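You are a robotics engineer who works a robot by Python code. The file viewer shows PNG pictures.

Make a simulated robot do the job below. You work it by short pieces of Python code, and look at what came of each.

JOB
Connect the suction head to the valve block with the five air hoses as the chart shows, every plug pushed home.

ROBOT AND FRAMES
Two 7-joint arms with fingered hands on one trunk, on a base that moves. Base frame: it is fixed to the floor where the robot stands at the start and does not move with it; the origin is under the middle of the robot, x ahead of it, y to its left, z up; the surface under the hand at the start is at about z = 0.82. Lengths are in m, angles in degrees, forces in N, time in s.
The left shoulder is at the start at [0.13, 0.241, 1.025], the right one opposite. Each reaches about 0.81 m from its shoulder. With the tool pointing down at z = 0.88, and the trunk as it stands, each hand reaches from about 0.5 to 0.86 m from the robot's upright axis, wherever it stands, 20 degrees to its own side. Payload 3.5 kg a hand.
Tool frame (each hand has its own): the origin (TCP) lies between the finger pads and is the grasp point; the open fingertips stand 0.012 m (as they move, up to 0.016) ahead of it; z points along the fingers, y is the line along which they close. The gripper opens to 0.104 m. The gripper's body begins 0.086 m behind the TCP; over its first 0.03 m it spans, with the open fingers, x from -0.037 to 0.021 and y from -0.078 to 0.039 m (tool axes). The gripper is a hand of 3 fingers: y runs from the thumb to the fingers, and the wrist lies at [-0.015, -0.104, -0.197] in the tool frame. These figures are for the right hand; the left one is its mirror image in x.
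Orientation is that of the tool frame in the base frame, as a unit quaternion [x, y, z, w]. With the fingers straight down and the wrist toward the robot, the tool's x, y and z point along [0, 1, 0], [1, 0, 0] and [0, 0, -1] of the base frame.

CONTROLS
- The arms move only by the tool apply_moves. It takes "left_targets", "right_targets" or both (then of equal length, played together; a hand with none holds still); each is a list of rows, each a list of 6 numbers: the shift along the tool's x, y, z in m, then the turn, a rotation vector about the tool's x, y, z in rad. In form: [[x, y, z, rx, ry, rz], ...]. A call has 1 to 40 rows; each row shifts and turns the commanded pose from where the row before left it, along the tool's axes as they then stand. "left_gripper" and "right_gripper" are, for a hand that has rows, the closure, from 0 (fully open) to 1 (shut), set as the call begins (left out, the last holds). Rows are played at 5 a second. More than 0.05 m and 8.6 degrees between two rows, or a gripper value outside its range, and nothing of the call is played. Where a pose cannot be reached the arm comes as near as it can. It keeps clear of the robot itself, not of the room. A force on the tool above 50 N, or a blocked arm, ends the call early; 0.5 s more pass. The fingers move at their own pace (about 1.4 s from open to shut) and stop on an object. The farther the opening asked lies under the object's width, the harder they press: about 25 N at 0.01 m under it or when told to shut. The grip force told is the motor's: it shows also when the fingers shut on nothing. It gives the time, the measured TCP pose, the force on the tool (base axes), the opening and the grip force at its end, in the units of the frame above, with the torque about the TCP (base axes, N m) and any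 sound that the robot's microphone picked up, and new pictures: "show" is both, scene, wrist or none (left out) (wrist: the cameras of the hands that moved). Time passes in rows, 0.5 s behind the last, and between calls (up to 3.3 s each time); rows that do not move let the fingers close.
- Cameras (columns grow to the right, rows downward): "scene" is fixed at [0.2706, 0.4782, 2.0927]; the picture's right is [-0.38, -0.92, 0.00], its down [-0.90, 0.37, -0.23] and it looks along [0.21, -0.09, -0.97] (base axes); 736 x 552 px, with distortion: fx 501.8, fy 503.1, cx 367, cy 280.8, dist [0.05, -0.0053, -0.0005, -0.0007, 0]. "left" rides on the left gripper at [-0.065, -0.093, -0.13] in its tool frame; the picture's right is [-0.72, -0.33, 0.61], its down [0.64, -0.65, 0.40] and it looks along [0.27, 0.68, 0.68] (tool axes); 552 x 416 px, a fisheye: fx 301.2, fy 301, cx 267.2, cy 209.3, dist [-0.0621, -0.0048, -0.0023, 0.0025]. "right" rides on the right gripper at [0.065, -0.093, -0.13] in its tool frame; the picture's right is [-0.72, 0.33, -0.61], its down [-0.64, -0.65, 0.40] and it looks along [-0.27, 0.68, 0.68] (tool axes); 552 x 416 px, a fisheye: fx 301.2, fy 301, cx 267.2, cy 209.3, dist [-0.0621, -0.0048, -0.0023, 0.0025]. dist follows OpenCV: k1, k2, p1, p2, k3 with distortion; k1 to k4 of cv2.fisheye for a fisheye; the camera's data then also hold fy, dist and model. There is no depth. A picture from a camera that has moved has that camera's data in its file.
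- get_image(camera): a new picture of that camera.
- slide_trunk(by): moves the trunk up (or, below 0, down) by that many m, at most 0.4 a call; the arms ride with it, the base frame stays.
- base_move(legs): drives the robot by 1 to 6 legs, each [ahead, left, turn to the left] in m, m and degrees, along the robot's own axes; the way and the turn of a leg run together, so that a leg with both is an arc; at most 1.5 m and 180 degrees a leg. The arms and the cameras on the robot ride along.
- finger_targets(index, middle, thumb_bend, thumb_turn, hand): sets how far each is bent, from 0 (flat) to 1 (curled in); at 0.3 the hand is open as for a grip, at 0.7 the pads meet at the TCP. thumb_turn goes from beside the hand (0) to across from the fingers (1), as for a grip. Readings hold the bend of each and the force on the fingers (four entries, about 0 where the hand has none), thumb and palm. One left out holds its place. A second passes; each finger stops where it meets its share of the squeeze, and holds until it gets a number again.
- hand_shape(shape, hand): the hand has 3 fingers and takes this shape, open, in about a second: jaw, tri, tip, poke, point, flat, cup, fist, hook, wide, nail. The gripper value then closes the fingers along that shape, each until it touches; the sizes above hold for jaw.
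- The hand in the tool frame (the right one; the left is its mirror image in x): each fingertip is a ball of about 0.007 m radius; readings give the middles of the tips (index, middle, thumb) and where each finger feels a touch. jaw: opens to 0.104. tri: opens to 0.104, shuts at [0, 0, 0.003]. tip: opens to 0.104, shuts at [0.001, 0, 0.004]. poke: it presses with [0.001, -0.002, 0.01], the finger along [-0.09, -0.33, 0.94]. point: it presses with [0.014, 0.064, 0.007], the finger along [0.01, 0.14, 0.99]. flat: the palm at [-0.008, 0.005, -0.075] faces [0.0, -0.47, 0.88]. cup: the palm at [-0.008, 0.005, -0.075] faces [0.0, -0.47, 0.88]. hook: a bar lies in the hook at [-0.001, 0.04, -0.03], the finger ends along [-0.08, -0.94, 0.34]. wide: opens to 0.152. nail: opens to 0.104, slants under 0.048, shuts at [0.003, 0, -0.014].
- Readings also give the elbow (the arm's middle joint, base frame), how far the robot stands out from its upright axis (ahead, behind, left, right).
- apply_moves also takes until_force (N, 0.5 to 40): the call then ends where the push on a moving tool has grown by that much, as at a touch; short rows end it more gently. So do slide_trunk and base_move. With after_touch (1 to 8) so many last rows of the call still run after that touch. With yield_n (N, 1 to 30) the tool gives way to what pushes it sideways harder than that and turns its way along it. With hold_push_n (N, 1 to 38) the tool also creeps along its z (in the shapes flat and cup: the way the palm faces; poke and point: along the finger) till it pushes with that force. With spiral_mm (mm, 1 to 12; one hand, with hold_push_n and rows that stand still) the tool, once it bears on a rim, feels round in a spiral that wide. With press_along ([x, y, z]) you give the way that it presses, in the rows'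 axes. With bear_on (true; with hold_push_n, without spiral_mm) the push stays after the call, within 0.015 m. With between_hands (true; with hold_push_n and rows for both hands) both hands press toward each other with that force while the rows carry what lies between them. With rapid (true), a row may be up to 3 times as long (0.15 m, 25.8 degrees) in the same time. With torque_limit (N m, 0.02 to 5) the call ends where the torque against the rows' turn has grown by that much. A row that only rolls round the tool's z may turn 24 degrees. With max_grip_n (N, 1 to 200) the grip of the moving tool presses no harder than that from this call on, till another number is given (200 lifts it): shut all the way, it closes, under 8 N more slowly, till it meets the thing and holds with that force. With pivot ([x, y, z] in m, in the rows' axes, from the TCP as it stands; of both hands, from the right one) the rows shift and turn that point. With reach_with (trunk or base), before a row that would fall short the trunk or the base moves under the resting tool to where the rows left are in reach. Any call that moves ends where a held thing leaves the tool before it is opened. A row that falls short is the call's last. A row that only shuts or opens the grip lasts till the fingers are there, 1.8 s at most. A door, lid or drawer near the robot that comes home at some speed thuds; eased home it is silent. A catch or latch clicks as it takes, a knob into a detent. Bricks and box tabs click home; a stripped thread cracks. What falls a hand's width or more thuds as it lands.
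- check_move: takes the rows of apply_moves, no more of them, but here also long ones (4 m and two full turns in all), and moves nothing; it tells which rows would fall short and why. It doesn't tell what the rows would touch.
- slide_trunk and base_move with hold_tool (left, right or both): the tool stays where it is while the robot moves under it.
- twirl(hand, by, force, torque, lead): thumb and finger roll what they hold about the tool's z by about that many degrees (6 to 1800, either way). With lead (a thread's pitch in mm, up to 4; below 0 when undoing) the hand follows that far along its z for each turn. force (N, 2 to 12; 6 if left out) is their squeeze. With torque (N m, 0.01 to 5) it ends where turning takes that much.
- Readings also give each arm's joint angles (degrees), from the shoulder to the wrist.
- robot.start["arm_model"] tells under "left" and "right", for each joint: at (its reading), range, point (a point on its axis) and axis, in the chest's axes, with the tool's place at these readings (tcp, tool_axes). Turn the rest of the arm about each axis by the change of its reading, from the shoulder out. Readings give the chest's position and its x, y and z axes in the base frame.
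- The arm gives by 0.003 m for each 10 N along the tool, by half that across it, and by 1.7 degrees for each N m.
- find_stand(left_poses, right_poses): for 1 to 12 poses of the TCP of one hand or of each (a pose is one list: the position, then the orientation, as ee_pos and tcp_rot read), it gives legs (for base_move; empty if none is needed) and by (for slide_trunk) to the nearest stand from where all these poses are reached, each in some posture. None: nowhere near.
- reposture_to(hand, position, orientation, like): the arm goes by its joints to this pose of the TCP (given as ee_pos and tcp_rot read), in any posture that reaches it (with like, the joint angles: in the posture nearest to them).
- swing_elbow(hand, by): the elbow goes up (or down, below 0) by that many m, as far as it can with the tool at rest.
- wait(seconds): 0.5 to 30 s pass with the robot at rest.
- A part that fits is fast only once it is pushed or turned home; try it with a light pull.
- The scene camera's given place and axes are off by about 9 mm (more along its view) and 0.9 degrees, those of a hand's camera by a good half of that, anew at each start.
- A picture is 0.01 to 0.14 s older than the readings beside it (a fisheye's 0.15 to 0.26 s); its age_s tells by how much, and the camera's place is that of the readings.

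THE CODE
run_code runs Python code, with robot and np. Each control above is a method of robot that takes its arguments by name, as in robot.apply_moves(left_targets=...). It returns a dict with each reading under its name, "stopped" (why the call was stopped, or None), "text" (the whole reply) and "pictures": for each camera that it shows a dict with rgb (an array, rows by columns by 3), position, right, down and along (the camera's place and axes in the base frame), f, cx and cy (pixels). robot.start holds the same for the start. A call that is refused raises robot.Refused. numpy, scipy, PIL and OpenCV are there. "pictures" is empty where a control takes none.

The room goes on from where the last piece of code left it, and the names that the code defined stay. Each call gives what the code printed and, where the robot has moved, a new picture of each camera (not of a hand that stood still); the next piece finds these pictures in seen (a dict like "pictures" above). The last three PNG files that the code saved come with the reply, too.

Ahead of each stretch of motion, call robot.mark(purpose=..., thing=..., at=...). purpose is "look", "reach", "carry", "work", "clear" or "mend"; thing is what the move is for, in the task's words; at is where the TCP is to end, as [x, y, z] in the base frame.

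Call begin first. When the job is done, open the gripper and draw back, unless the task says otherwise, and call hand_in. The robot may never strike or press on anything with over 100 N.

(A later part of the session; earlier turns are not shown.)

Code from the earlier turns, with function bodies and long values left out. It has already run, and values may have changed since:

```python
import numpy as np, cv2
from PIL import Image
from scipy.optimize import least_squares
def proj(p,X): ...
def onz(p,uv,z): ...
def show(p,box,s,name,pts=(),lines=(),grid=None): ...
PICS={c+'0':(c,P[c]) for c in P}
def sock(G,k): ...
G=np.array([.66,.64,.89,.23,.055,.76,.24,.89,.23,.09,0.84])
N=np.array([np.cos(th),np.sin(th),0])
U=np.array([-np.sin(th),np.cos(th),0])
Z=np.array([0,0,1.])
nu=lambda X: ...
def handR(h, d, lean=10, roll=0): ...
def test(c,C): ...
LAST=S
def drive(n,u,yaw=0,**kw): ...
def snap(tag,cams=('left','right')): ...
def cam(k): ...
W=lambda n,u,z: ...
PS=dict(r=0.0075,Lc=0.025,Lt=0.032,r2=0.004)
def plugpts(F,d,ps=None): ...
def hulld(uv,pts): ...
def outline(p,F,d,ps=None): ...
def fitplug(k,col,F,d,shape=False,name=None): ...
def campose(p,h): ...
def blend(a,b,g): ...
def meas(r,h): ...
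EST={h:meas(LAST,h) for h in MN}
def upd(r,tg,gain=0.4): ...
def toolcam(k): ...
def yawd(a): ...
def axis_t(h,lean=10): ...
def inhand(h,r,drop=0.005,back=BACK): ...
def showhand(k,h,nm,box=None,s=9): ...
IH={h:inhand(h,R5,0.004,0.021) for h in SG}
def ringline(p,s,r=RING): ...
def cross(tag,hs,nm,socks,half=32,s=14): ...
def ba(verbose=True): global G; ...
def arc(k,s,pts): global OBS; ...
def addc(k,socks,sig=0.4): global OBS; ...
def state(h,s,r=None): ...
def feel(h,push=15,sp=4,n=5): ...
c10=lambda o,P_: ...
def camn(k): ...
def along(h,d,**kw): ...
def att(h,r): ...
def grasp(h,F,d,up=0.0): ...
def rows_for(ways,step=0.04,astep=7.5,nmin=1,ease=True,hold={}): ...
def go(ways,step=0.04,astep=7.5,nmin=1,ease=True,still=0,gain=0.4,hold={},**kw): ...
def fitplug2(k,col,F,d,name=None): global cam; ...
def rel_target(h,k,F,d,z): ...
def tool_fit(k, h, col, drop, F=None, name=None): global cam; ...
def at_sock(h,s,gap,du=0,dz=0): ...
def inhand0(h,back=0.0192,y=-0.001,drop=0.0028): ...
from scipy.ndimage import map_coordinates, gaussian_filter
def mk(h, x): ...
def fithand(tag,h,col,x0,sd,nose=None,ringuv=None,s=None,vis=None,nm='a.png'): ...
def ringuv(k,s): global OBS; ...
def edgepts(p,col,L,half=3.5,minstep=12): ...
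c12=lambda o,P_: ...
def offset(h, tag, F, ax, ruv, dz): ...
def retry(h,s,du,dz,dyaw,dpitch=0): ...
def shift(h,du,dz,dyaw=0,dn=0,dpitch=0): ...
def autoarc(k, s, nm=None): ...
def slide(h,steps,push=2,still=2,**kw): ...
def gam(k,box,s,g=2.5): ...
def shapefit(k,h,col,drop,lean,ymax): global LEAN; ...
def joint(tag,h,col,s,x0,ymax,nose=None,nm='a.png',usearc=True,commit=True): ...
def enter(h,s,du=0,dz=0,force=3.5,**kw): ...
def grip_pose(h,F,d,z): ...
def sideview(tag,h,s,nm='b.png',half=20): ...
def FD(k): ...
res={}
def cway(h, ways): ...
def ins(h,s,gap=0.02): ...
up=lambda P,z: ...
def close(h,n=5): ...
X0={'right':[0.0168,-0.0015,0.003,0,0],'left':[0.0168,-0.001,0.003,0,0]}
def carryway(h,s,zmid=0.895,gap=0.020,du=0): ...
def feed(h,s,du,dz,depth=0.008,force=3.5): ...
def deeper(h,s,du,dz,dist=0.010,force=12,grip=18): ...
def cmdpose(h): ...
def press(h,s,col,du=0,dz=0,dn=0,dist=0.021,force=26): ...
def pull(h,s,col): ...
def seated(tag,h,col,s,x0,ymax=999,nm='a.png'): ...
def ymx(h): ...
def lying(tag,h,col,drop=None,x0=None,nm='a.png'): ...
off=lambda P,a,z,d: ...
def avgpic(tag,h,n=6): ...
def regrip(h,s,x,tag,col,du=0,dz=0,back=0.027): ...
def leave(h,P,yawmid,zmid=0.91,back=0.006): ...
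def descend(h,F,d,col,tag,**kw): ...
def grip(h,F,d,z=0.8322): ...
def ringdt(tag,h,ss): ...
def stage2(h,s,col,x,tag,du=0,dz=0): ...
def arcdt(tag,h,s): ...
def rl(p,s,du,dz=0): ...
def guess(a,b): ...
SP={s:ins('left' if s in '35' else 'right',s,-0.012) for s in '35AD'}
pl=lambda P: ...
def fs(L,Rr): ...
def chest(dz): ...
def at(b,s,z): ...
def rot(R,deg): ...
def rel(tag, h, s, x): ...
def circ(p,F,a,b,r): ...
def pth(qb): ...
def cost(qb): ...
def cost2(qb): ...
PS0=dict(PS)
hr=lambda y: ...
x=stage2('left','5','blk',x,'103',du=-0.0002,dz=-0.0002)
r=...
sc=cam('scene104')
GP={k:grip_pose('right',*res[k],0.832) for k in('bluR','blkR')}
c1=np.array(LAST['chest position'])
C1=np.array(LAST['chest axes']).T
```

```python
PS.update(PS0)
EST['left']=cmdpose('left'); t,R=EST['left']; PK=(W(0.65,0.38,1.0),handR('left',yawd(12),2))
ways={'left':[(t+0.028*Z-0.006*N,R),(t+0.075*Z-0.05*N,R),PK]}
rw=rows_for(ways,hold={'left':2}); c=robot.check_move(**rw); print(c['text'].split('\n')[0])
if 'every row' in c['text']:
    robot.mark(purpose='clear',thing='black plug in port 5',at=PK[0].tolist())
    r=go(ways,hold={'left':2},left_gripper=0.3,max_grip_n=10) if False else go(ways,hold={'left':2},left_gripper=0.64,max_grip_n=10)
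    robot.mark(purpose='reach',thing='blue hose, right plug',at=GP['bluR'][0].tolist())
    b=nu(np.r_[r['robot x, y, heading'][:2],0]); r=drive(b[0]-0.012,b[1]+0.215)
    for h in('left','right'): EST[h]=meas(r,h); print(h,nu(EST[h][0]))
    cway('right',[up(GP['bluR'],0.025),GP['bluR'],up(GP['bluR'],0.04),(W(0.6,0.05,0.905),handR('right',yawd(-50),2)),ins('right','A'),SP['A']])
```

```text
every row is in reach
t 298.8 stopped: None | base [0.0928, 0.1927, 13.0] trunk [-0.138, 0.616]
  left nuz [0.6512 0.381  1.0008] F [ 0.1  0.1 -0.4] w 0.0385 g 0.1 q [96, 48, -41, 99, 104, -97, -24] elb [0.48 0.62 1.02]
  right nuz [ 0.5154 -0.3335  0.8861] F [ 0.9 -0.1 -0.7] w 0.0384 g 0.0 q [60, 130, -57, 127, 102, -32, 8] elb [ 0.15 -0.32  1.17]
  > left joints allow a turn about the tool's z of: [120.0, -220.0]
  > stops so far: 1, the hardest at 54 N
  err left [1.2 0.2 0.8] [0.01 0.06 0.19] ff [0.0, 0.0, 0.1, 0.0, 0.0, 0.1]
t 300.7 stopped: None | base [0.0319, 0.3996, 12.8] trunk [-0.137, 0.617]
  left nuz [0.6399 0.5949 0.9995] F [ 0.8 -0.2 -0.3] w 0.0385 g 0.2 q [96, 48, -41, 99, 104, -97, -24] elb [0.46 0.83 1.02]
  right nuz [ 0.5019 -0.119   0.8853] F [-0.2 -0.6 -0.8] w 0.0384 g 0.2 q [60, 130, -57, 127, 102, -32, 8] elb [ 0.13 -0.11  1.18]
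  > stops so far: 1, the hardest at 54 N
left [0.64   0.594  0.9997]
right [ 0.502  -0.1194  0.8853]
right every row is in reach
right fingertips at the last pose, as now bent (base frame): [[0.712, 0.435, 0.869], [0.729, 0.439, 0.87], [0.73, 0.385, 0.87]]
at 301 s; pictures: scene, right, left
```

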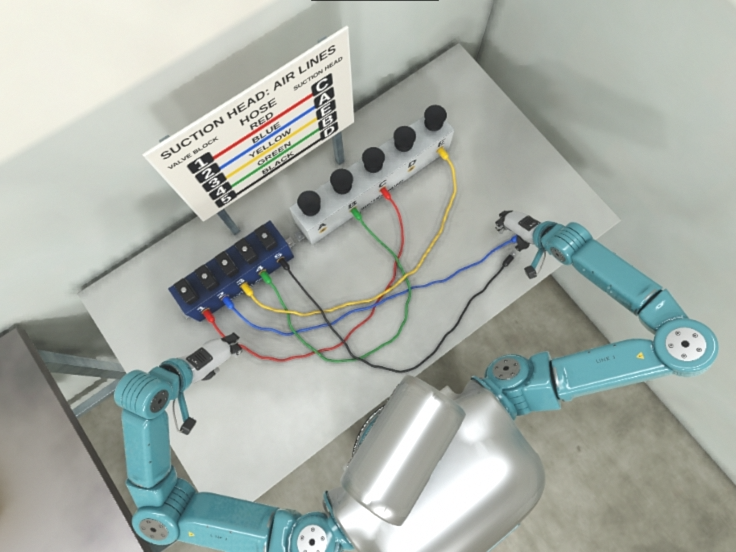

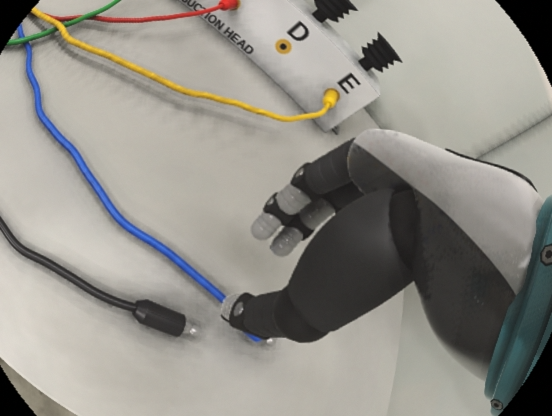

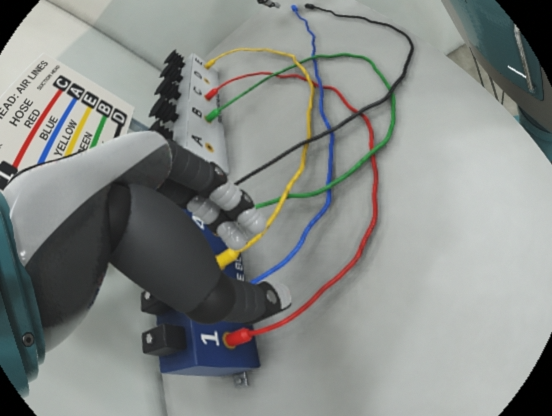

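```python
r=go({'right':[up(GP['bluR'],0.022)]},step=0.02,astep=5,nmin=3,still=2)
snap('105',('right',)); F,d,_=lying('105','right','blue'); print(nu(F),np.degrees(np.arctan2(d@U,d@N)))
```

```text
t 302.2 stopped: None | base [0.0309, 0.3987, 12.8] trunk [-0.137, 0.617]
  left nuz [0.6398 0.5953 0.9996] F [-0.8  0.4  0.4] w 0.0385 g 0.1 q [96, 48, -41, 99, 104, -97, -24] elb [0.46 0.84 1.02]
  right nuz [ 0.4967 -0.1602  0.8541] F [ 0.  -0.4 -0.3] w 0.0384 g 0.0 q [58, 128, -64, 122, 96, -26, 14] elb [ 0.14 -0.11  1.17]
  > right joints allow a turn about the tool's z of: [0.0, 0.0]
  > stops so far: 1, the hardest at 54 N
  err right [ 0.4  0.2 -0.2] [0.38 0.08 0.19] ff [0.0, 0.0, 0.1, 0.0, 0.0, 0.1]
right105 back 16.7 side -0.7 yaw 0.8 (drop 24.2) 0.07 89
[ 0.4932 -0.1759  0.8297] -98.82354956546968
at 302 s; pictures: scene, right, a.png
```

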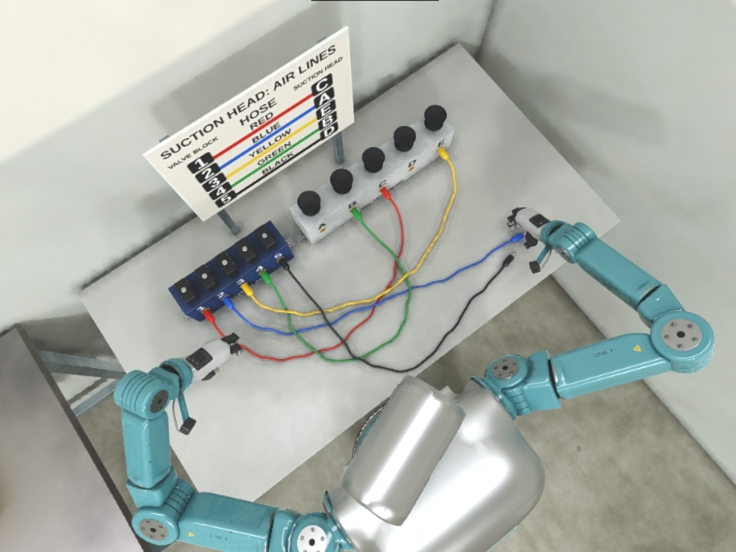

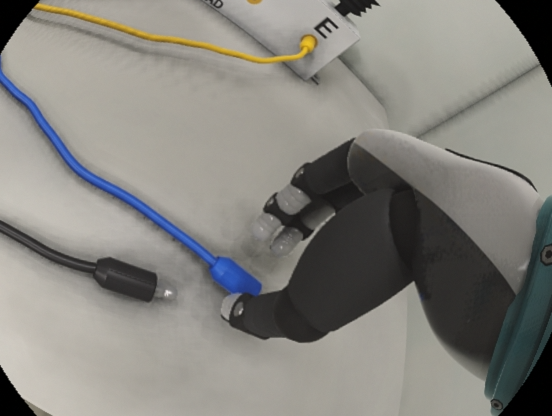

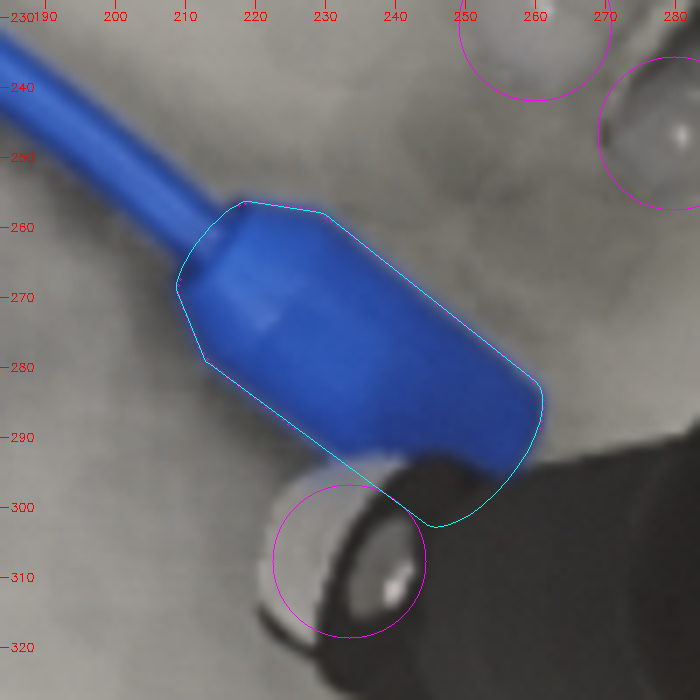

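```python
IH['right']=mk('right',X0['right']); hr=lambda y:handR('right',yawd(y),2)
def blueway(t,R): return [(t+0.008*Z,R),(W(0.525,-0.15,0.868),hr(-91)),(W(0.61,-0.09,0.902),hr(-64)),(W(0.695,0.03,0.912),hr(-32)),(W(0.728,0.16,0.908),hr(-8)),at_sock('right','A',0.040,0.0,0.010),at_sock('right','A',0.020,0.002,-0.0003)]
P=grip_pose('right',F,d,0.8314)
rw=rows_for({'right':[P]+blueway(*P)},step=0.035,astep=7); c=robot.check_move(**rw); print(len(rw['right_targets']),c['text'].split('\n')[0])
if 'every row' in c['text']: F,d=descend('right',F,d,'blue','106')
```

```text
20 every row is in reach
t 303.5 stopped: None | base [0.0309, 0.3987, 12.8] trunk [-0.137, 0.617]
  left nuz [0.6398 0.5953 0.9997] F [ 0.2 -0.4 -0.4] w 0.0385 g 0.1 q [96, 48, -41, 99, 104, -97, -24] elb [0.46 0.84 1.02]
  right nuz [ 0.4972 -0.16    0.8324] F [ 0.6 -0.1  1.7] w 0.0384 g 0.2 q [55, 127, -66, 123, 89, -22, 19] elb [ 0.15 -0.12  1.17]
  > right joints allow a turn about the tool's z of: [0.0, 0.0]
  > stops so far: 1, the hardest at 54 N
  err right [ 0.  -0.9  0.1] [-0.33  0.04 -0.18] ff [0.1, 0.0, 0.0, 0.1, 1.9, 0.0]
right106 back 15.1 side -2.3 yaw -0.7 (drop 1.7) 0.11 115
[ 0.492  -0.1747  0.8297] -99.6 [[0.0062, 0.0248, 0.0041], [-0.0105, 0.0258, 0.0041], [0.0012, -0.0276, 0.0029]] [0.1, 0.0, 0.0, 0.1, 1.9, 0.0]
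at 304 s; pictures: scene, right, a.png
```

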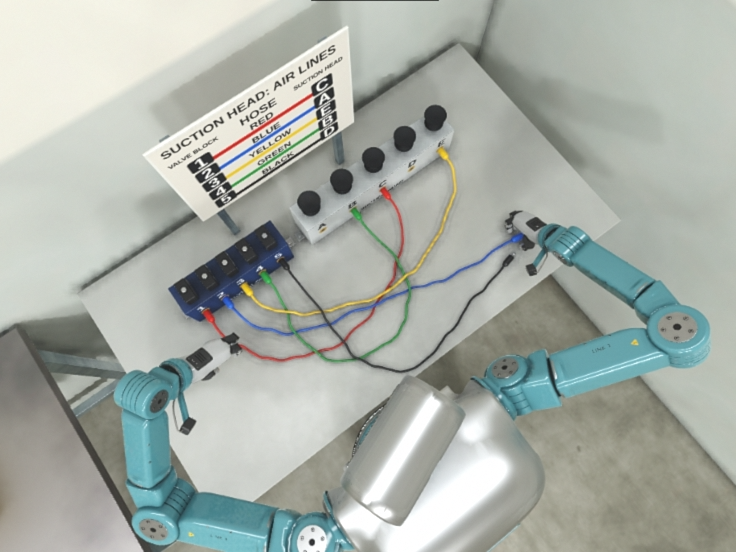

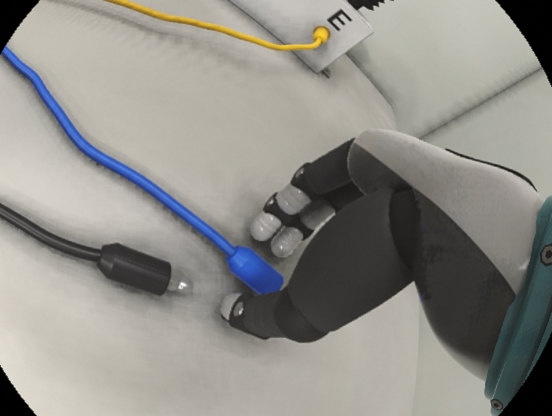

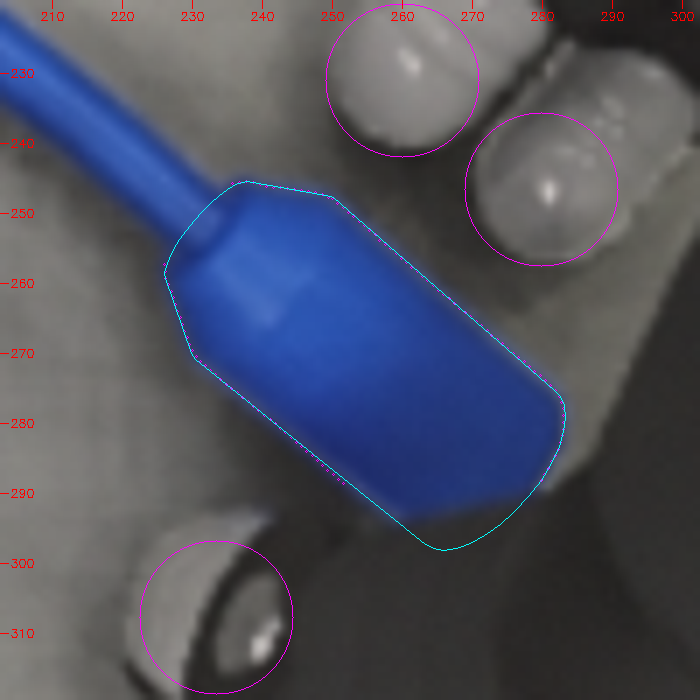

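```python
t,R=EST['right']
r=go({'right':[(t+0.0004*Z+0.0004*R[:,0],R)]},step=0.004,astep=4,ease=False,still=4,max_grip_n=10,right_gripper=1); print(r['right_fingertips'],r['right_finger forces'])
if r['right_grasp_force']<6: r=close('right',1)
snap('107',('right',)); x=seated('107','right','blue','A',X0['right'],273,nm='c.png')
if r['right_grasp_force']>6 and 0.0145<x[0]<0.0185:
    IH['right']=mk('right',[x[0],x[1],0.003,0,0]); w=blueway(*EST['right'])
    rw=rows_for({'right':w},step=0.035,astep=7); c=robot.check_move(**rw); print(c['text'].split('\n')[0])
    if 'every row' in c['text']:
        robot.mark(purpose='carry',thing='blue plug to suction head port A',at=w[-1][0].tolist())
        r=go({'right':w},step=0.035,astep=7,still=3)
        snap('108'); print(r['right_fingertips'],r['right_finger forces']); x=seated('108','right','blue','A',x,274); autoarc('right108','A','b.png')
```

```text
t 305.5 stopped: None | base [0.0309, 0.3987, 12.8] trunk [-0.137, 0.617]
  left nuz [0.6397 0.5952 0.9996] F [ 0.2 -0.3 -0.3] w 0.0385 g 0.0 q [96, 48, -41, 99, 104, -97, -24] elb [0.46 0.84 1.02]
  right nuz [ 0.4971 -0.1594  0.8329] F [-0.5 -0.6  0.7] w 0.0113 g 9.7 q [55, 127, -66, 123, 89, -23, 19] elb [ 0.15 -0.12  1.17]
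  > right joints allow a turn about the tool's z of: [0.0, 0.0]
  > stops so far: 1, the hardest at 54 N
  err right [-0.   0.8  0.9] [-0.25 -0.05 -0.09] ff [5.6, 4.8, 0.0, 0.0, 11.0, 0.0]
[[0.0062, 0.0136, 0.0038], [-0.0115, 0.0121, 0.0041], [0.001, -0.0139, 0.0027]] [5.6, 4.8, 0.0, 0.0, 11.0, 0.0]
right107 back 16.6 y 0.1 drop 3.7 yaw -3.5 pitch 1.0 n 71 res 0.16
   front-socket [-309.  -414.8  -41.4] world yaw -55.9, nose up -0.8
every row is in reach
t 310.0 stopped: None | base [0.0309, 0.3987, 12.8] trunk [-0.137, 0.617]
  left nuz [0.6398 0.5952 0.9995] F [-0.   0.3 -0.2] w 0.0385 g 0.1 q [96, 48, -41, 99, 104, -97, -24] elb [0.46 0.83 1.01]
  right nuz [0.7669 0.2406 0.8737] F [-0.2 -0.3  0. ] w 0.011 g 10.5 q [92, 22, -46, 60, 88, -93, -58] elb [0.52 0.05 0.98]
  > right joints allow a turn about the tool's z of: [200.0, -30.0]
  > stops so far: 1, the hardest at 54 N
  err right [ 1.3 -0.1  1. ] [ 0.05 -0.21 -0.07] ff [4.8, 5.5, 0.0, 0.0, 10.0, 0.0]
[[0.0061, 0.0118, 0.0027], [-0.0112, 0.0122, 0.0041], [-0.0002, -0.0146, 0.0035]] [4.8, 5.5, 0.0, 0.0, 10.0, 0.0]
right108 back 16.9 y -1.4 drop 4.2 yaw -0.5 pitch -0.4 n 66 res 0.16
   front-socket [-19.2   0.4  -1. ] world yaw -0.5, nose up 0.5
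no arc
at 311 s; pictures: scene, right, c.png, a.png
```

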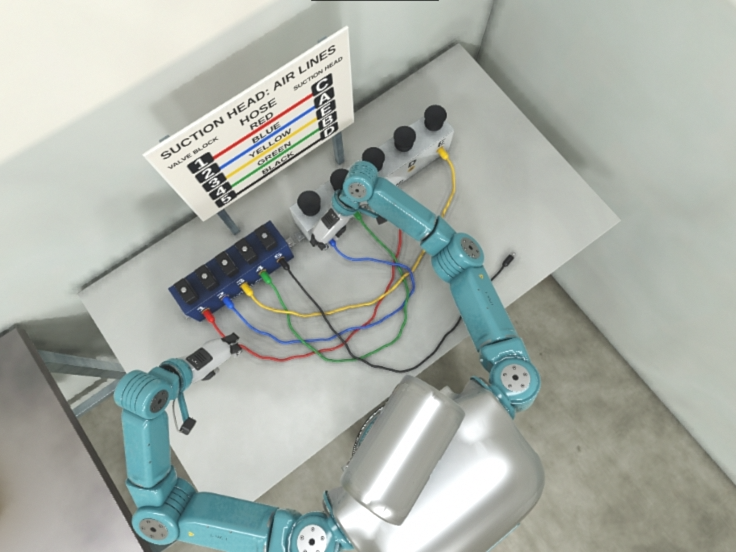

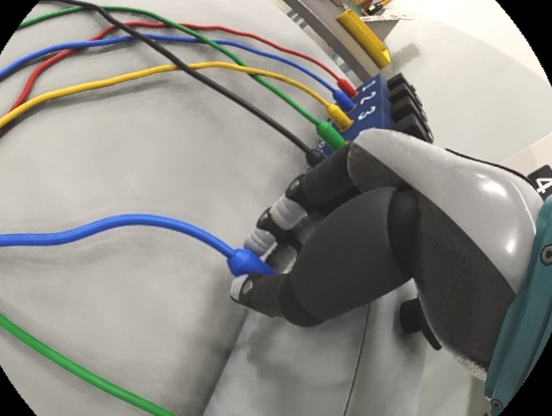

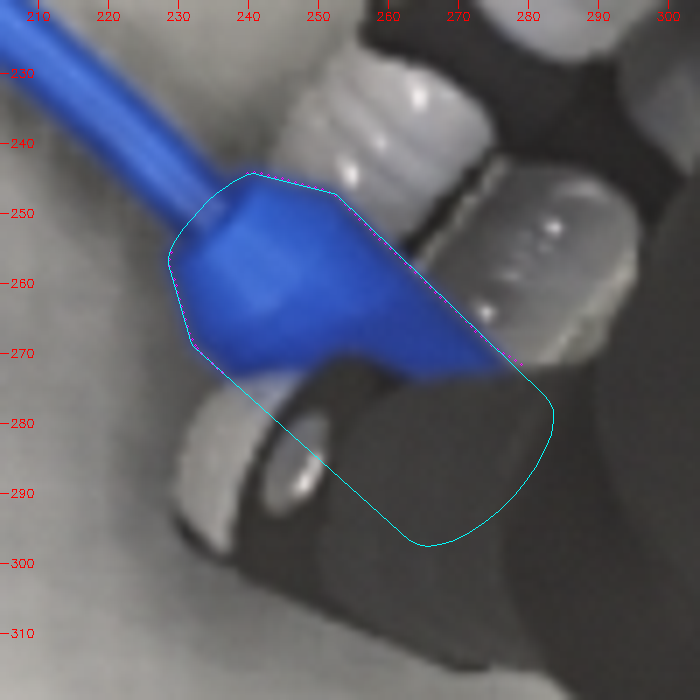

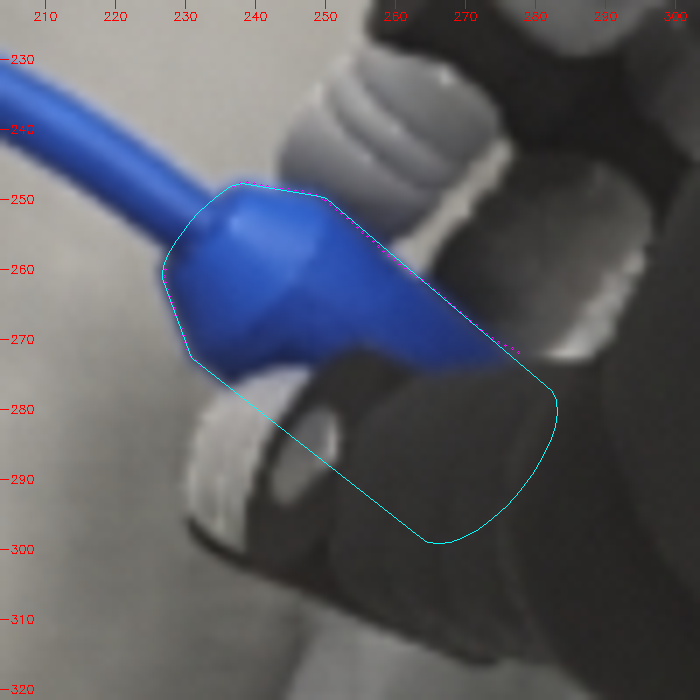

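```python
x=seated('108','right','blue','A',[0.0168,-0.001,0.0036,0,0],273)
xr=np.array([x[0],x[1],x[2],x[3]+np.radians(0.4),x[4]]); IH['right']=mk('right',xr)
r=feed('right','A',0.0018,-0.0003)
snap('109',('right',)); x=seated('109','right','blue','A',xr,273)
```

```text
right108 back 16.9 y -1.3 drop 4.3 yaw -0.1 pitch -0.1 n 65 res 0.19
   front-socket [-19.2   0.5  -1.1] world yaw -0.1, nose up 0.2
t 312.6 stopped: stopped in row 7 (right hand): the force on the tool changed by as much as was asked; the commanded pose now lies on the row's line, as far along as the tool got | base [0.0309, 0.3987, 12.8] trunk [-0.136, 0.618]
  left nuz [0.6398 0.5953 0.9996] F [-0.5 -0.9 -0.4] w 0.0385 g 0.1 q [96, 48, -41, 99, 104, -97, -24] elb [0.46 0.83 1.01]
  right nuz [0.7707 0.2418 0.8733] F [-1.   0.3 -0.3] w 0.0118 g 9.5 q [92, 21, -46, 57, 88, -93, -60] elb [0.53 0.05 0.98]
  > right joints allow a turn about the tool's z of: [200.0, -20.0]
  > stops so far: 1, the hardest at 54 N
  > stopped in row 7 (right hand): the force on the tool changed by as much as was asked; the commanded pose now lies on the row's line, as far along as the tool got
  est right [0.7711 0.2422 0.8729]
   right front - socket (mm) [-14.3   1.9  -1. ] F [-1.   0.3 -0.3] M [-0.03  0.03  0.05] tips [[0.0059, 0.0116, 0.0037], [-0.0121, 0.0111, 0.0034], [-0.0003, -0.0145, 0.0033]] [3.3, 5.3, 0.0, 0.0, 9.0, 0.1]
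right109 back 17.1 y -2.2 drop 5.3 yaw 2.0 pitch -1.3 n 60 res 0.31
   front-socket [-14.1   1.4  -1.7] world yaw 1.8, nose up 1.1
at 313 s; pictures: scene, right, a.png
```

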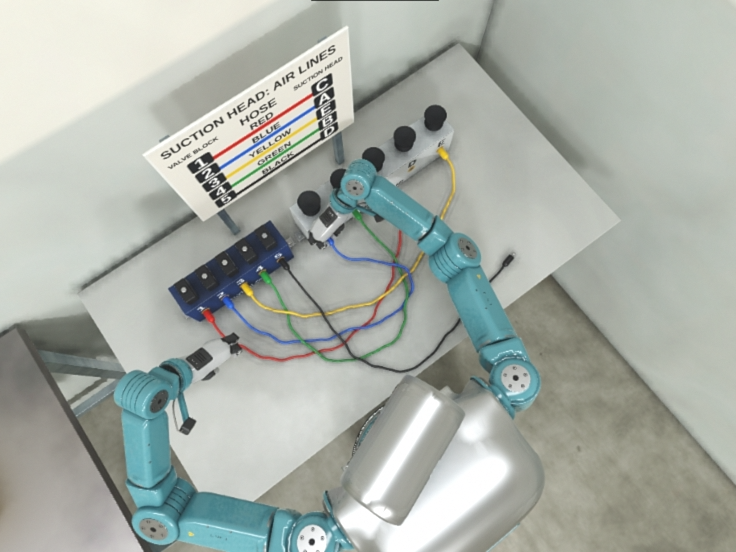

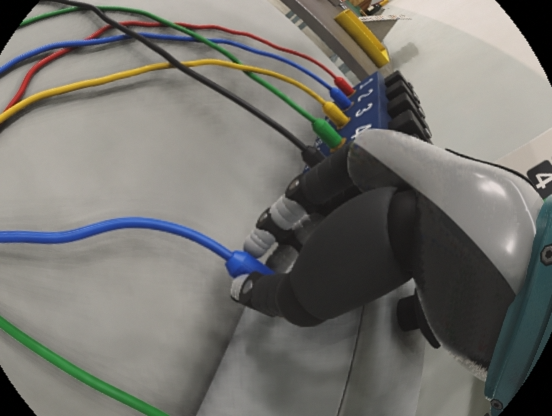

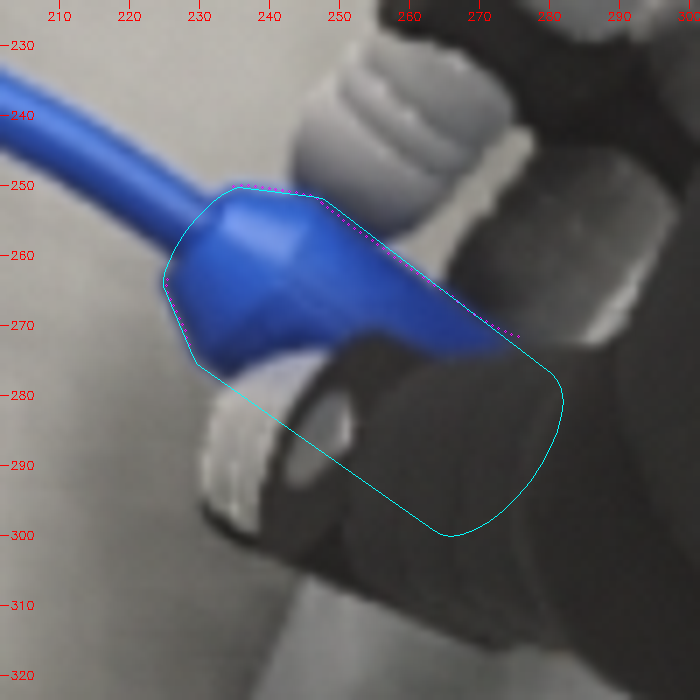

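```python
snap('109',('left','scene'))
t,R=EST['right']; ims=[]
H1=mk('right',x); H2=mk('right',[0.0178,-0.0012,0.0066,0,np.radians(-4.2)])
for k in('left109','scene109'):
    q=cam(k); m=proj(q,t).astype(int); b=(m[0]-18,m[1]-18,m[0]+18,m[1]+18); qq=dict(q); qq['rgb']=np.clip(q['rgb']*1.4,0,255).astype(np.uint8)
    ims.append(np.vstack([show(qq,b,18,None,[proj(q,t+R@(H[0]+0.015*H[1])) for H in(H1,H2)]+[[*proj(q,t+R@np.array(f)),3] for f in LAST['right_fingertips']],[outline(q,t+R@H[0],R@H[1]) for H in(H1,)]+[ringline(q,'A')],grid=5),show(qq,b,18,None)]))
Image.fromarray(np.hstack(ims)).save('a.png')
ims=[]
for k,xx in(('right106',[0.0158,-0.0014,0.003,np.radians(-0.7),0]),('right108',[0.0169,-0.0013,0.0043,0,0]),('right109',x)):
    q=dict(toolcam(k)); q['rgb']=np.clip((q['rgb'].astype(float)-15)*1.4,0,255).astype(np.uint8); F,a=mk('right',xx); m=proj(q,F-0.022*a).astype(int)
    b=(m[0]-24,m[1]-22,m[0]+24,m[1]+22)
    ims.append(np.vstack([show(q,b,11,None,[],[circ(q,F,a,PS['Lc'],PS['r']),circ(q,F,a,PS['Lt'],PS['r2'])]),show(q,b,11,None)]))
Image.fromarray(np.hstack(ims)).save('b.png')
```

```text
at 313 s; pictures: a.png, b.png
```

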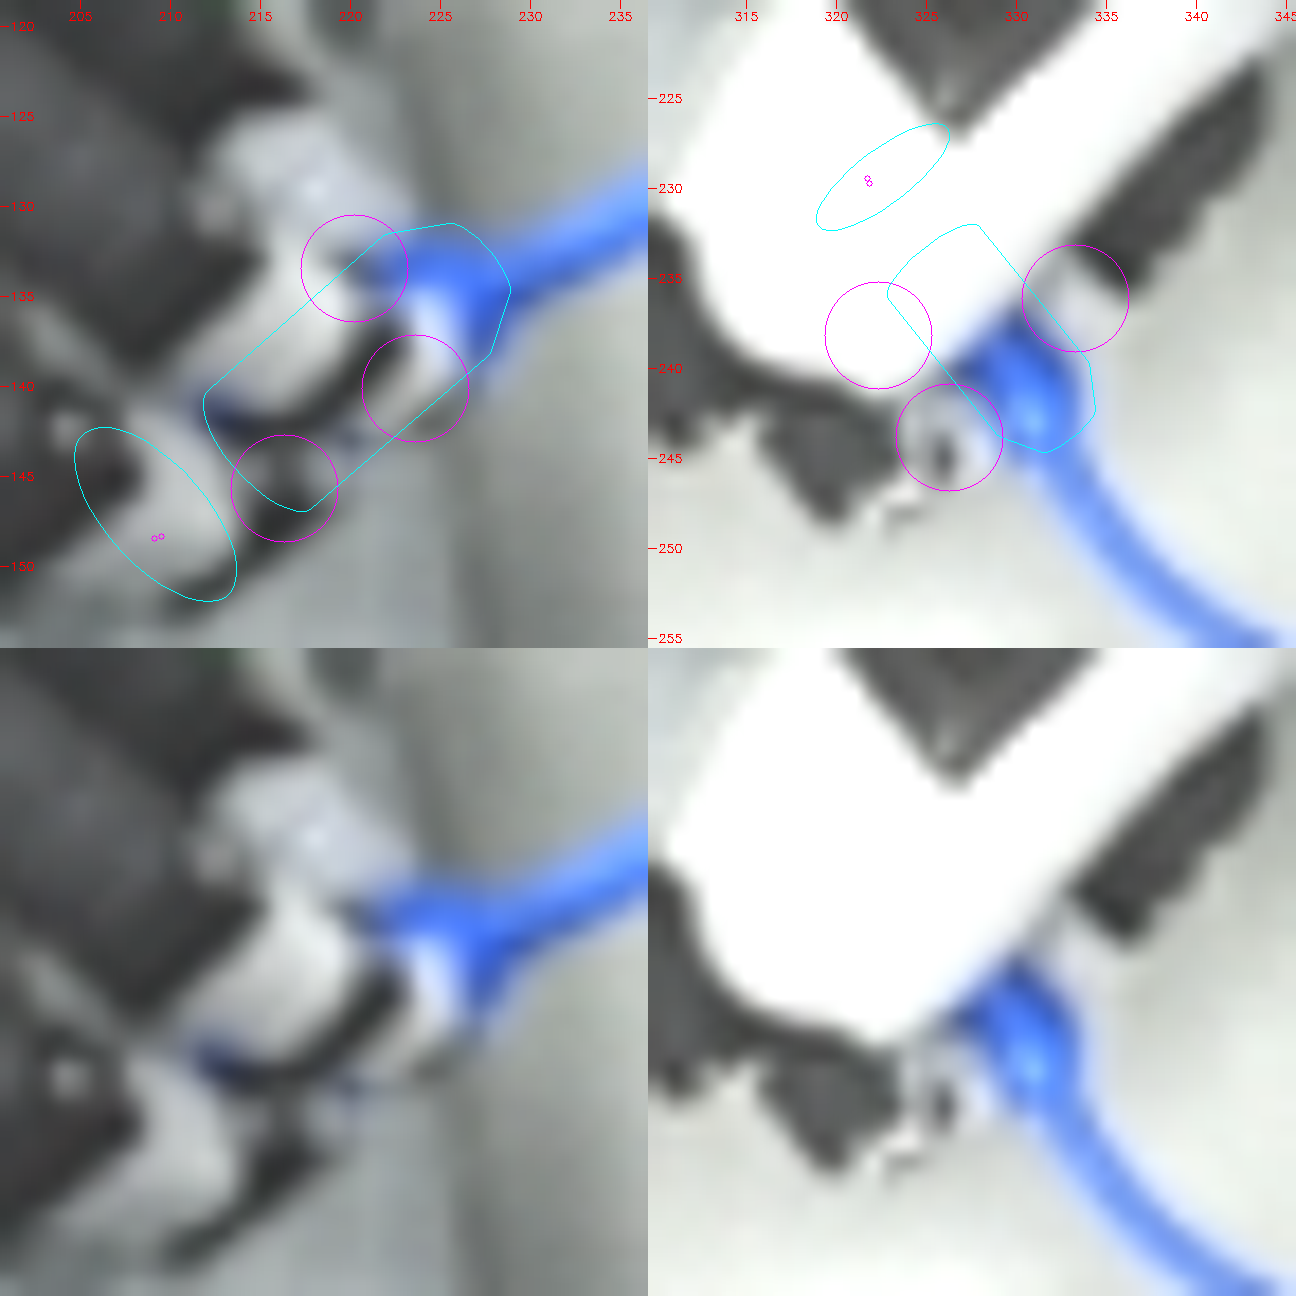

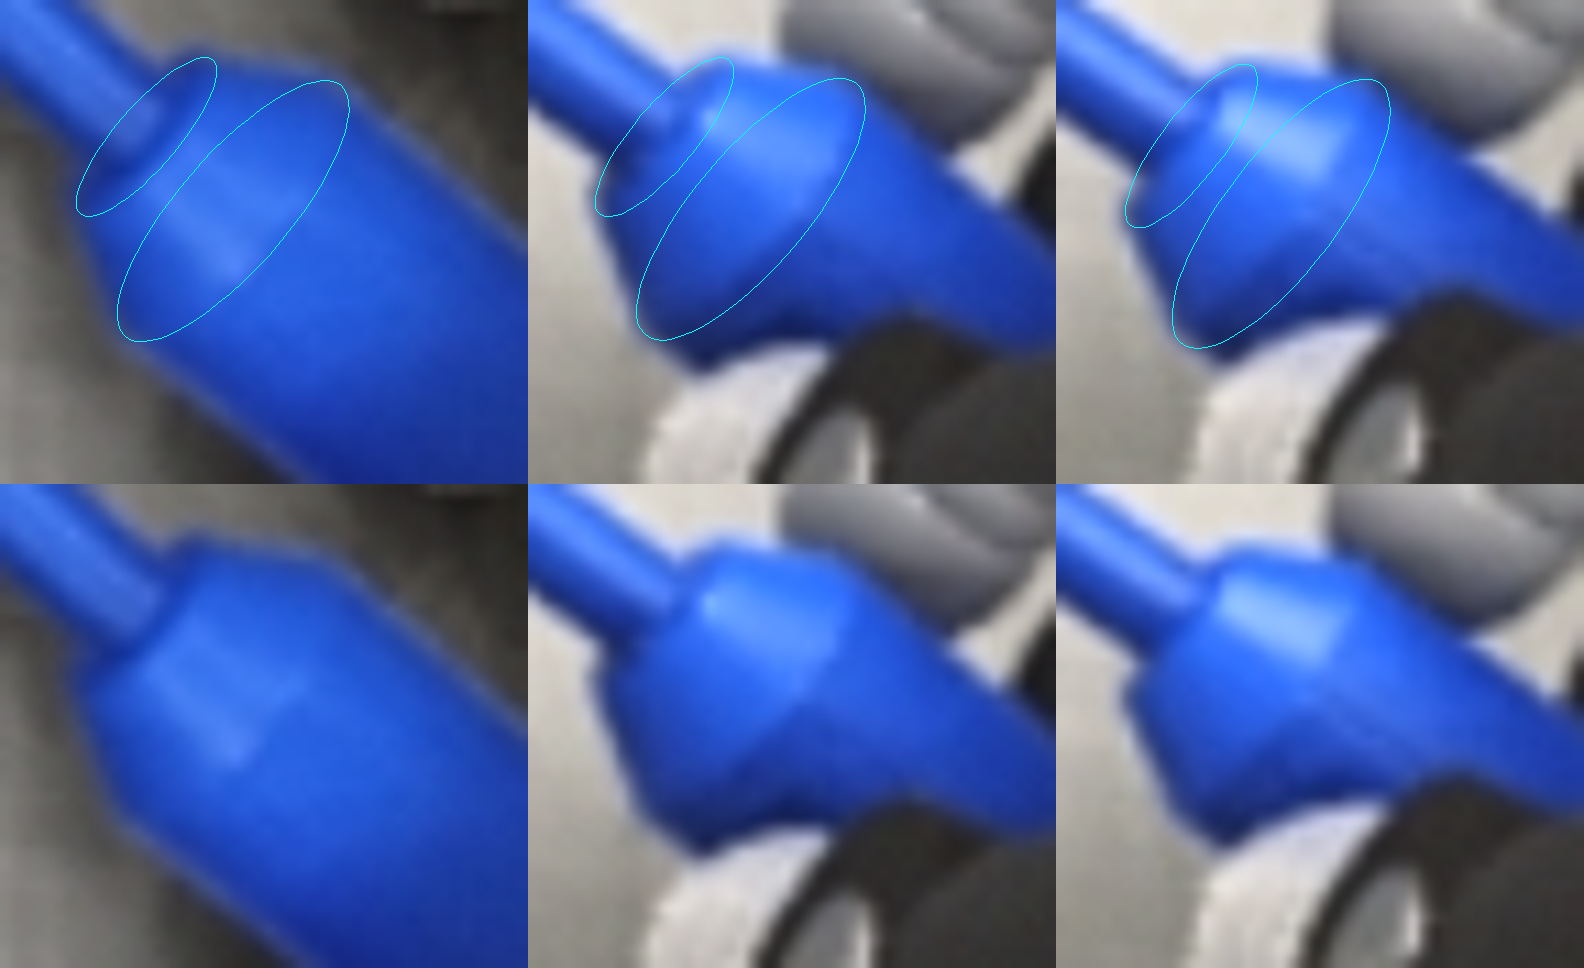

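```python
def juncpts(p,F,a,half=4):
    im=gaussian_filter(p['rgb'].astype(float).sum(-1)/3,0.6); C=F-PS['Lc']*a; v=p['position']-C; e1=v-a*(v@a); e1/=np.linalg.norm(e1); e2=np.cross(a,e1)
    an=np.radians(np.arange(-50,51,4)); Q=proj(p,C+PS['r']*(np.outer(np.cos(an),e1)+np.outer(np.sin(an),e2))); ax=proj(p,C+0.001*a)-proj(p,C); ax/=np.linalg.norm(ax)
    ts=np.arange(-half-1,half+1.01,0.2); out=[]
    for q,t_ in zip(Q,an):
        vv=map_coordinates(im,[q[1]+ts*ax[1],q[0]+ts*ax[0]],order=3); g=np.abs(np.gradient(vv,0.2)); m=(ts>=-half)&(ts<=half*0.5); i=np.argmax(np.where(m,g,0))
        if g[i]>2.5 and m[i-1] and m[i+1]:
            lo,hi=max(i-6,0),min(i+7,len(ts)); gg=np.clip(g[lo:hi]-0.5*g[i],0,None); out.append([*(q+ax*(gg*ts[lo:hi]).sum()/gg.sum()),t_,g[i]])
    return np.array(out)
def jres(p,F,a,J,Lc):
    C=F-Lc*a; v=p['position']-C; e1=v-a*(v@a); e1/=np.linalg.norm(e1); e2=np.cross(a,e1); an=np.radians(np.arange(-85,86,2))
    Q=proj(p,C+PS['r']*(np.outer(np.cos(an),e1)+np.outer(np.sin(an),e2))); ax=proj(p,C+0.001*a)-proj(p,C); ax/=np.linalg.norm(ax); nr=np.array([ax[1],-ax[0]])
    s=Q@nr; o=np.argsort(s); return J[:,:2]@ax-np.interp(J[:,:2]@nr,s[o],(Q@ax)[o])
for k,h,xx in(('right106','right',[0.0158,-0.0014,0.003,np.radians(-0.7),0]),('right105','right',[0.0167,-0.0007,0.0242,np.radians(0.8),0]),('right77','right',[0.0166,-0.001,0.003,0,0]),('right50','right',[0.0165,-0.0012,0.003,0,0]),('right51','right',[0.0182,-0.002,0.0033,0,np.radians(-0.4)]),('right52','right',[0.0177,-0.002,0.0035,np.radians(-1.7),np.radians(-0.5)]),('right79','right',[0.0162,-0.0041,0.0032,np.radians(3.7),0]),('right108','right',[0.0169,-0.0013,0.0043,0,0]),('right109','right',x)):
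    p=toolcam(k); F,a=mk(h,xx); J=juncpts(p,F,a); rr=jres(p,F,a,J,PS['Lc']); print(k,len(J),np.median(rr).round(2),rr.round(1))
```

```text
right106 13 -0.31 [ 0.2 -0.1 -0.3 -0.6 -0.9 -0.8 -0.6 -0.3 -0.3 -0.2 -0.2 -0.5 -0.2]
right105 18 -0.51 [-0.6 -0.6 -0.8 -0.2 -0.4 -0.7 -1.  -1.  -0.7 -0.5 -0.3 -0.5 -0.6 -0.5 -0.3 -0.1  0.1  0.3]
right77 23 -0.59 [-0.5 -0.6 -0.5 -0.5 -0.9 -1.  -0.8 -0.6 -0.4 -0.3 -0.4 -0.6 -0.7 -0.7 -0.7 -0.7 -0.5 -0.6 -0.6 -0.6 -0.5 -2.5 -2.4]
right50 13 -1.02 [-1.  -0.8 -0.7 -0.7 -0.9 -1.1 -1.3 -1.3 -1.5 -1.4 -1.2 -1.  -1. ]
right51 25 -0.03 [ 0.1  0.1  0.1 -0.  -0.1 -0.1 -0.1 -0.2 -0.  -0.2 -0.1  0.1 -0.  -0.2 -0.4 -0.4 -0.2 -0.1  0.1  0.3  1.1  1.2  0.9  1.   0.8]
right52 23 0.17 [ 0.5  0.3  0.1  0.2  0.2  0.   0.1  0.4  0.4  0.2  0.2  0.  -0.1 -0.3 -0.3 -0.3 -0.5 -0.6 -0.2  0.3  0.5  0.4  0.3]
right79 23 -1.71 [-1.2 -1.3 -1.4 -1.4 -1.6 -1.7 -1.7 -1.7 -1.7 -1.5 -1.6 -1.9 -2.1 -2.1 -2.  -2.  -2.  -2.2 -2.2  1.3  1.3 -1.8 -1.7]
right108 26 -1.51 [-1.  -1.  -1.1 -1.3 -1.1 -1.1 -1.3 -1.7 -1.6 -1.2 -1.1 -1.3 -1.5 -1.6 -1.7 -1.8 -1.8 -1.8 -1.8 -1.6 -1.4 -1.9 -1.8 -1.4 -1.7 -2. ]
right109 16 -3.57 [-2.8 -2.8 -2.9 -3.2 -3.5 -3.7 -3.9 -4.  -2.3 -2.6 -3.2 -3.6 -3.7 -3.8 -3.8 -3.7]
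at 313 s; pictures: none, as the robot has not moved
```

```python
def full(tag,h,col,s,x0,ymax,tips=None,ff=None,nm=None,pose_=None):
    k=h+tag; p=toolcam(k); t,R=pose_ or EST[h]; x=np.array(x0,float); tips=np.array(tips if tips is not None else LAST[h+'_fingertips']); ff=ff or LAST[h+'_finger forces']
    yi,ym,yt=tips[:,1]; ymid=0.5*(yi+(ym-yi)*0.35+yt)+0.0004; yaw=(ym-yi-0.00013*(ff[1]-ff[0])*-1)/0.017 if False else ((ym+0.00013*ff[1])-(yi+0.00013*ff[0]))/0.017
    for half in(5,3,2):
        F,a=mk(h,x); c=edgepts(p,col,outline(p,F,a),half); c=c[c[:,1]<ymax]; c=c[np.linalg.norm(c-proj(p,F-a*(PS['Lt']+0.003)),axis=1)>8.5]
        J=juncpts(p,F,a,half=5 if half==5 else 3); J=J[J[:,1]<ymax]
        def f(x):
            F,a=mk(h,x); e=hulld(proj(p,plugpts(F,a)),c); j=jres(p,F,a,J,PS['Lc']+0.0003) if len(J) else np.zeros(0); rb=lambda e,fs:np.sign(e)*fs*np.sqrt(np.log1p((e/fs)**2))
            return np.r_[rb(e,0.8)/0.9,rb(j,1.0)/1.2,(x[1]-ymid)/0.0005,(x[3]-yaw)/0.04,(x[2]-0.0035)/0.003,x[4]/0.15]
        sol=least_squares(f,x,x_scale=[.001,.001,.001,.03,.03]); x=sol.x
    F,a=mk(h,x); A=R@a
    print(k,'back %.1f y %.1f drop %.1f yaw %.1f pitch %.1f'%(*(x[:3]*1e3),*np.degrees(x[3:5])),'| fingers y %.1f yaw %.1f'%(ymid*1e3,np.degrees(yaw)),'n',len(c),len(J),'res',np.abs(sol.fun[:len(c)]*.9).mean().round(2))
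    print('   nose-hole',(nu(t+R@(F+0.015*a)-sock(G,s))*1e3).round(1),'world yaw %.1f, nose up %.1f'%(np.degrees(A@U),np.degrees(A[2])))
    if nm:
        m=proj(p,F-0.018*a).astype(int); show(p,(m[0]-35,m[1]-35,m[0]+35,m[1]+35),11,nm,[(*u,0.15) for u in c]+[(*u[:2],0.15) for u in J],[outline(p,F,a),circ(p,F,a,PS['Lc']+0.0003,PS['r'])],grid=10)
    return x
cp=lambda k:campose(PICS[k][1],PICS[k][0])
full('51','right','green','B',[0.018,-0.002,0.0033,0,0],274,[[0.0053,0.0109,0.0039],[-0.0108,0.0109,0.0044],[-0.0002,-0.0161,0.003]],[5.9,4.0],pose_=cp('right51'))
full('52','right','green','B',[0.018,-0.002,0.0033,0,0],274,[[0.0053,0.0109,0.0039],[-0.0114,0.0101,0.0043],[0.001,-0.0155,0.0024]],[6.1,4.2],pose_=cp('right52'))
full('80','right','yellow','E',[0.016,-0.004,0.0033,0.04,0],275,[[0.0057,0.0091,0.0044],[-0.0124,0.0108,0.0038],[0.0008,-0.0183,0.0035]],[8.6,1.1],pose_=cp('right80'))
full('108','right','blue','A',[0.0169,-0.0013,0.0043,0,0],273,[[0.0061,0.0118,0.0027],[-0.0112,0.0122,0.0041],[-0.0002,-0.0146,0.0035]],[4.8,5.5],pose_=cp('right108'),nm='b.png')
xf=full('109','right','blue','A',x,271,nm='a.png')
```

```text
right51 back 18.2 y -2.2 drop 3.1 yaw 0.5 pitch 0.4 | fingers y -2.2 yaw -0.8 n 62 23 res 0.14
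   nose-hole [-2.7  0.6 -2.5] world yaw 0.2, nose up -0.8
right52 back 17.7 y -2.1 drop 3.3 yaw -1.2 pitch 0.7 | fingers y -2.0 yaw -3.5 n 64 24 res 0.15
   nose-hole [ 4.7  2.5 -0.4] world yaw -1.0, nose up -0.9
right80 back 15.9 y -3.9 drop 3.5 yaw 2.3 pitch -0.0 | fingers y -3.9 yaw 2.4 n 66 24 res 0.13
   nose-hole [4.8 1.6 0.7] world yaw -1.2, nose up -0.1
right108 back 17.1 y -0.8 drop 5.0 yaw -1.2 pitch -1.8 | fingers y -0.9 yaw 1.7 n 65 26 res 0.18
   nose-hole [-3.3  0.7 -0.6] world yaw -1.3, nose up 2.0
right109 back 17.8 y -1.0 drop 7.1 yaw -2.7 pitch -8.9 | fingers y -1.1 yaw -0.8 n 58 21 res 0.27
   nose-hole [1.2 0.5 1.2] world yaw -2.9, nose up 8.7
at 313 s; pictures: b.png, a.png
```

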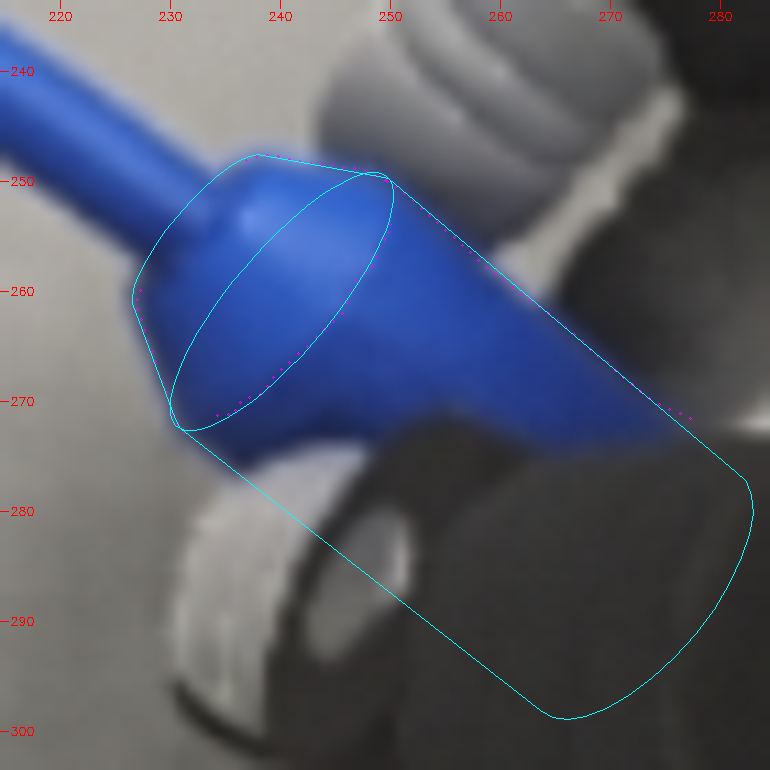

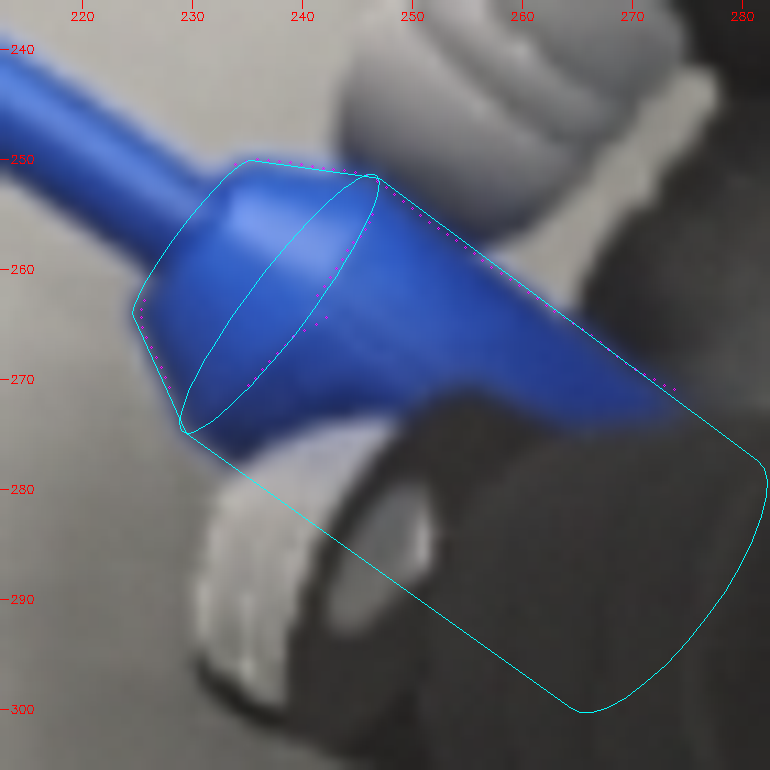

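```python
t,R=EST['right']; R0=handR('right',N,2); T=W(0.748,0.241,0.8425)
robot.mark(purpose='mend',thing='level the slipping blue plug on the table',at=W(0.748,0.241,0.8325).tolist())
r=go({'right':[(t-0.008*N-0.001*Z,R),(T+0.012*Z+0.002*N,R0),(T,R0)]},step=0.014,ease=False)
print(r['right_fingertips'],r['right_finger forces'])
r=go({'right':[(W(0.748,0.241,0.8285),R0)]},step=0.003,ease=False,until_force=13,still=2)
print(r['right_fingertips'],r['right_finger forces'])
snap('110',('right',)); xf=full('110','right','blue','A',[0.0172,-0.001,0.0035,0,0],272,nm='a.png')
```

```text
t 314.0 stopped: None | base [0.0308, 0.3987, 12.8] trunk [-0.136, 0.618]
  left nuz [0.6396 0.5952 0.9997] F [-0.6 -0.4  0. ] w 0.0385 g 0.0 q [96, 48, -41, 99, 104, -97, -24] elb [0.46 0.83 1.01]
  right nuz [0.7465 0.2398 0.8439] F [0.7 0.4 2.6] w 0.0101 g 6.5 q [86, 25, -46, 68, 88, -91, -56] elb [0.51 0.03 0.95]
  > right joints allow a turn about the tool's z of: [210.0, -40.0]
  > stops so far: 1, the hardest at 54 N
  err right [-1.4 -0.9  1.4] [-0.35  0.06 -0.17] ff [0.1, 2.6, 0.0, 0.0, 0.0, 0.0]
[[0.0057, 0.0074, 0.0018], [-0.0106, 0.0046, 0.0011], [-0.0007, -0.0026, -0.0001]] [0.1, 2.6, 0.0, 0.0, 0.0, 0.0]
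t 314.9 stopped: stopped in row 2 (right hand): the held thing left the tool; the commanded pose is now the measured one | base [0.0309, 0.3987, 12.8] trunk [-0.136, 0.618]
  left nuz [0.6397 0.5952 0.9995] F [-0.   0.3 -0.8] w 0.0385 g 0.0 q [96, 48, -41, 99, 104, -97, -24] elb [0.46 0.83 1.01]
  right nuz [0.7471 0.241  0.8447] F [-0.4  0.2  1. ] w 0.0077 g 10.1 q [86, 25, -46, 68, 88, -91, -56] elb [0.51 0.03 0.95]
  > right joints allow a turn about the tool's z of: [210.0, -40.0]
  > stops so far: 1, the hardest at 54 N
  > stopped in row 2 (right hand): the held thing left the tool; the commanded pose is now the measured one
  est right [0.7474 0.2403 0.8447]
[[0.0057, 0.0074, 0.0018], [-0.0114, 0.0043, 0.0023], [0.0006, -0.0031, 0.0003]] [0.1, 1.3, 0.1, 0.0, 0.1, 0.0]
right110 back 20.5 y 1.8 drop 8.4 yaw -9.8 pitch -16.2 | fingers y 2.0 yaw -9.9 n 8 19 res 0.34
   nose-hole [-21.2  -2.9 -23.6] world yaw -9.5, nose up 15.8
at 315 s; pictures: scene, right, a.png
```

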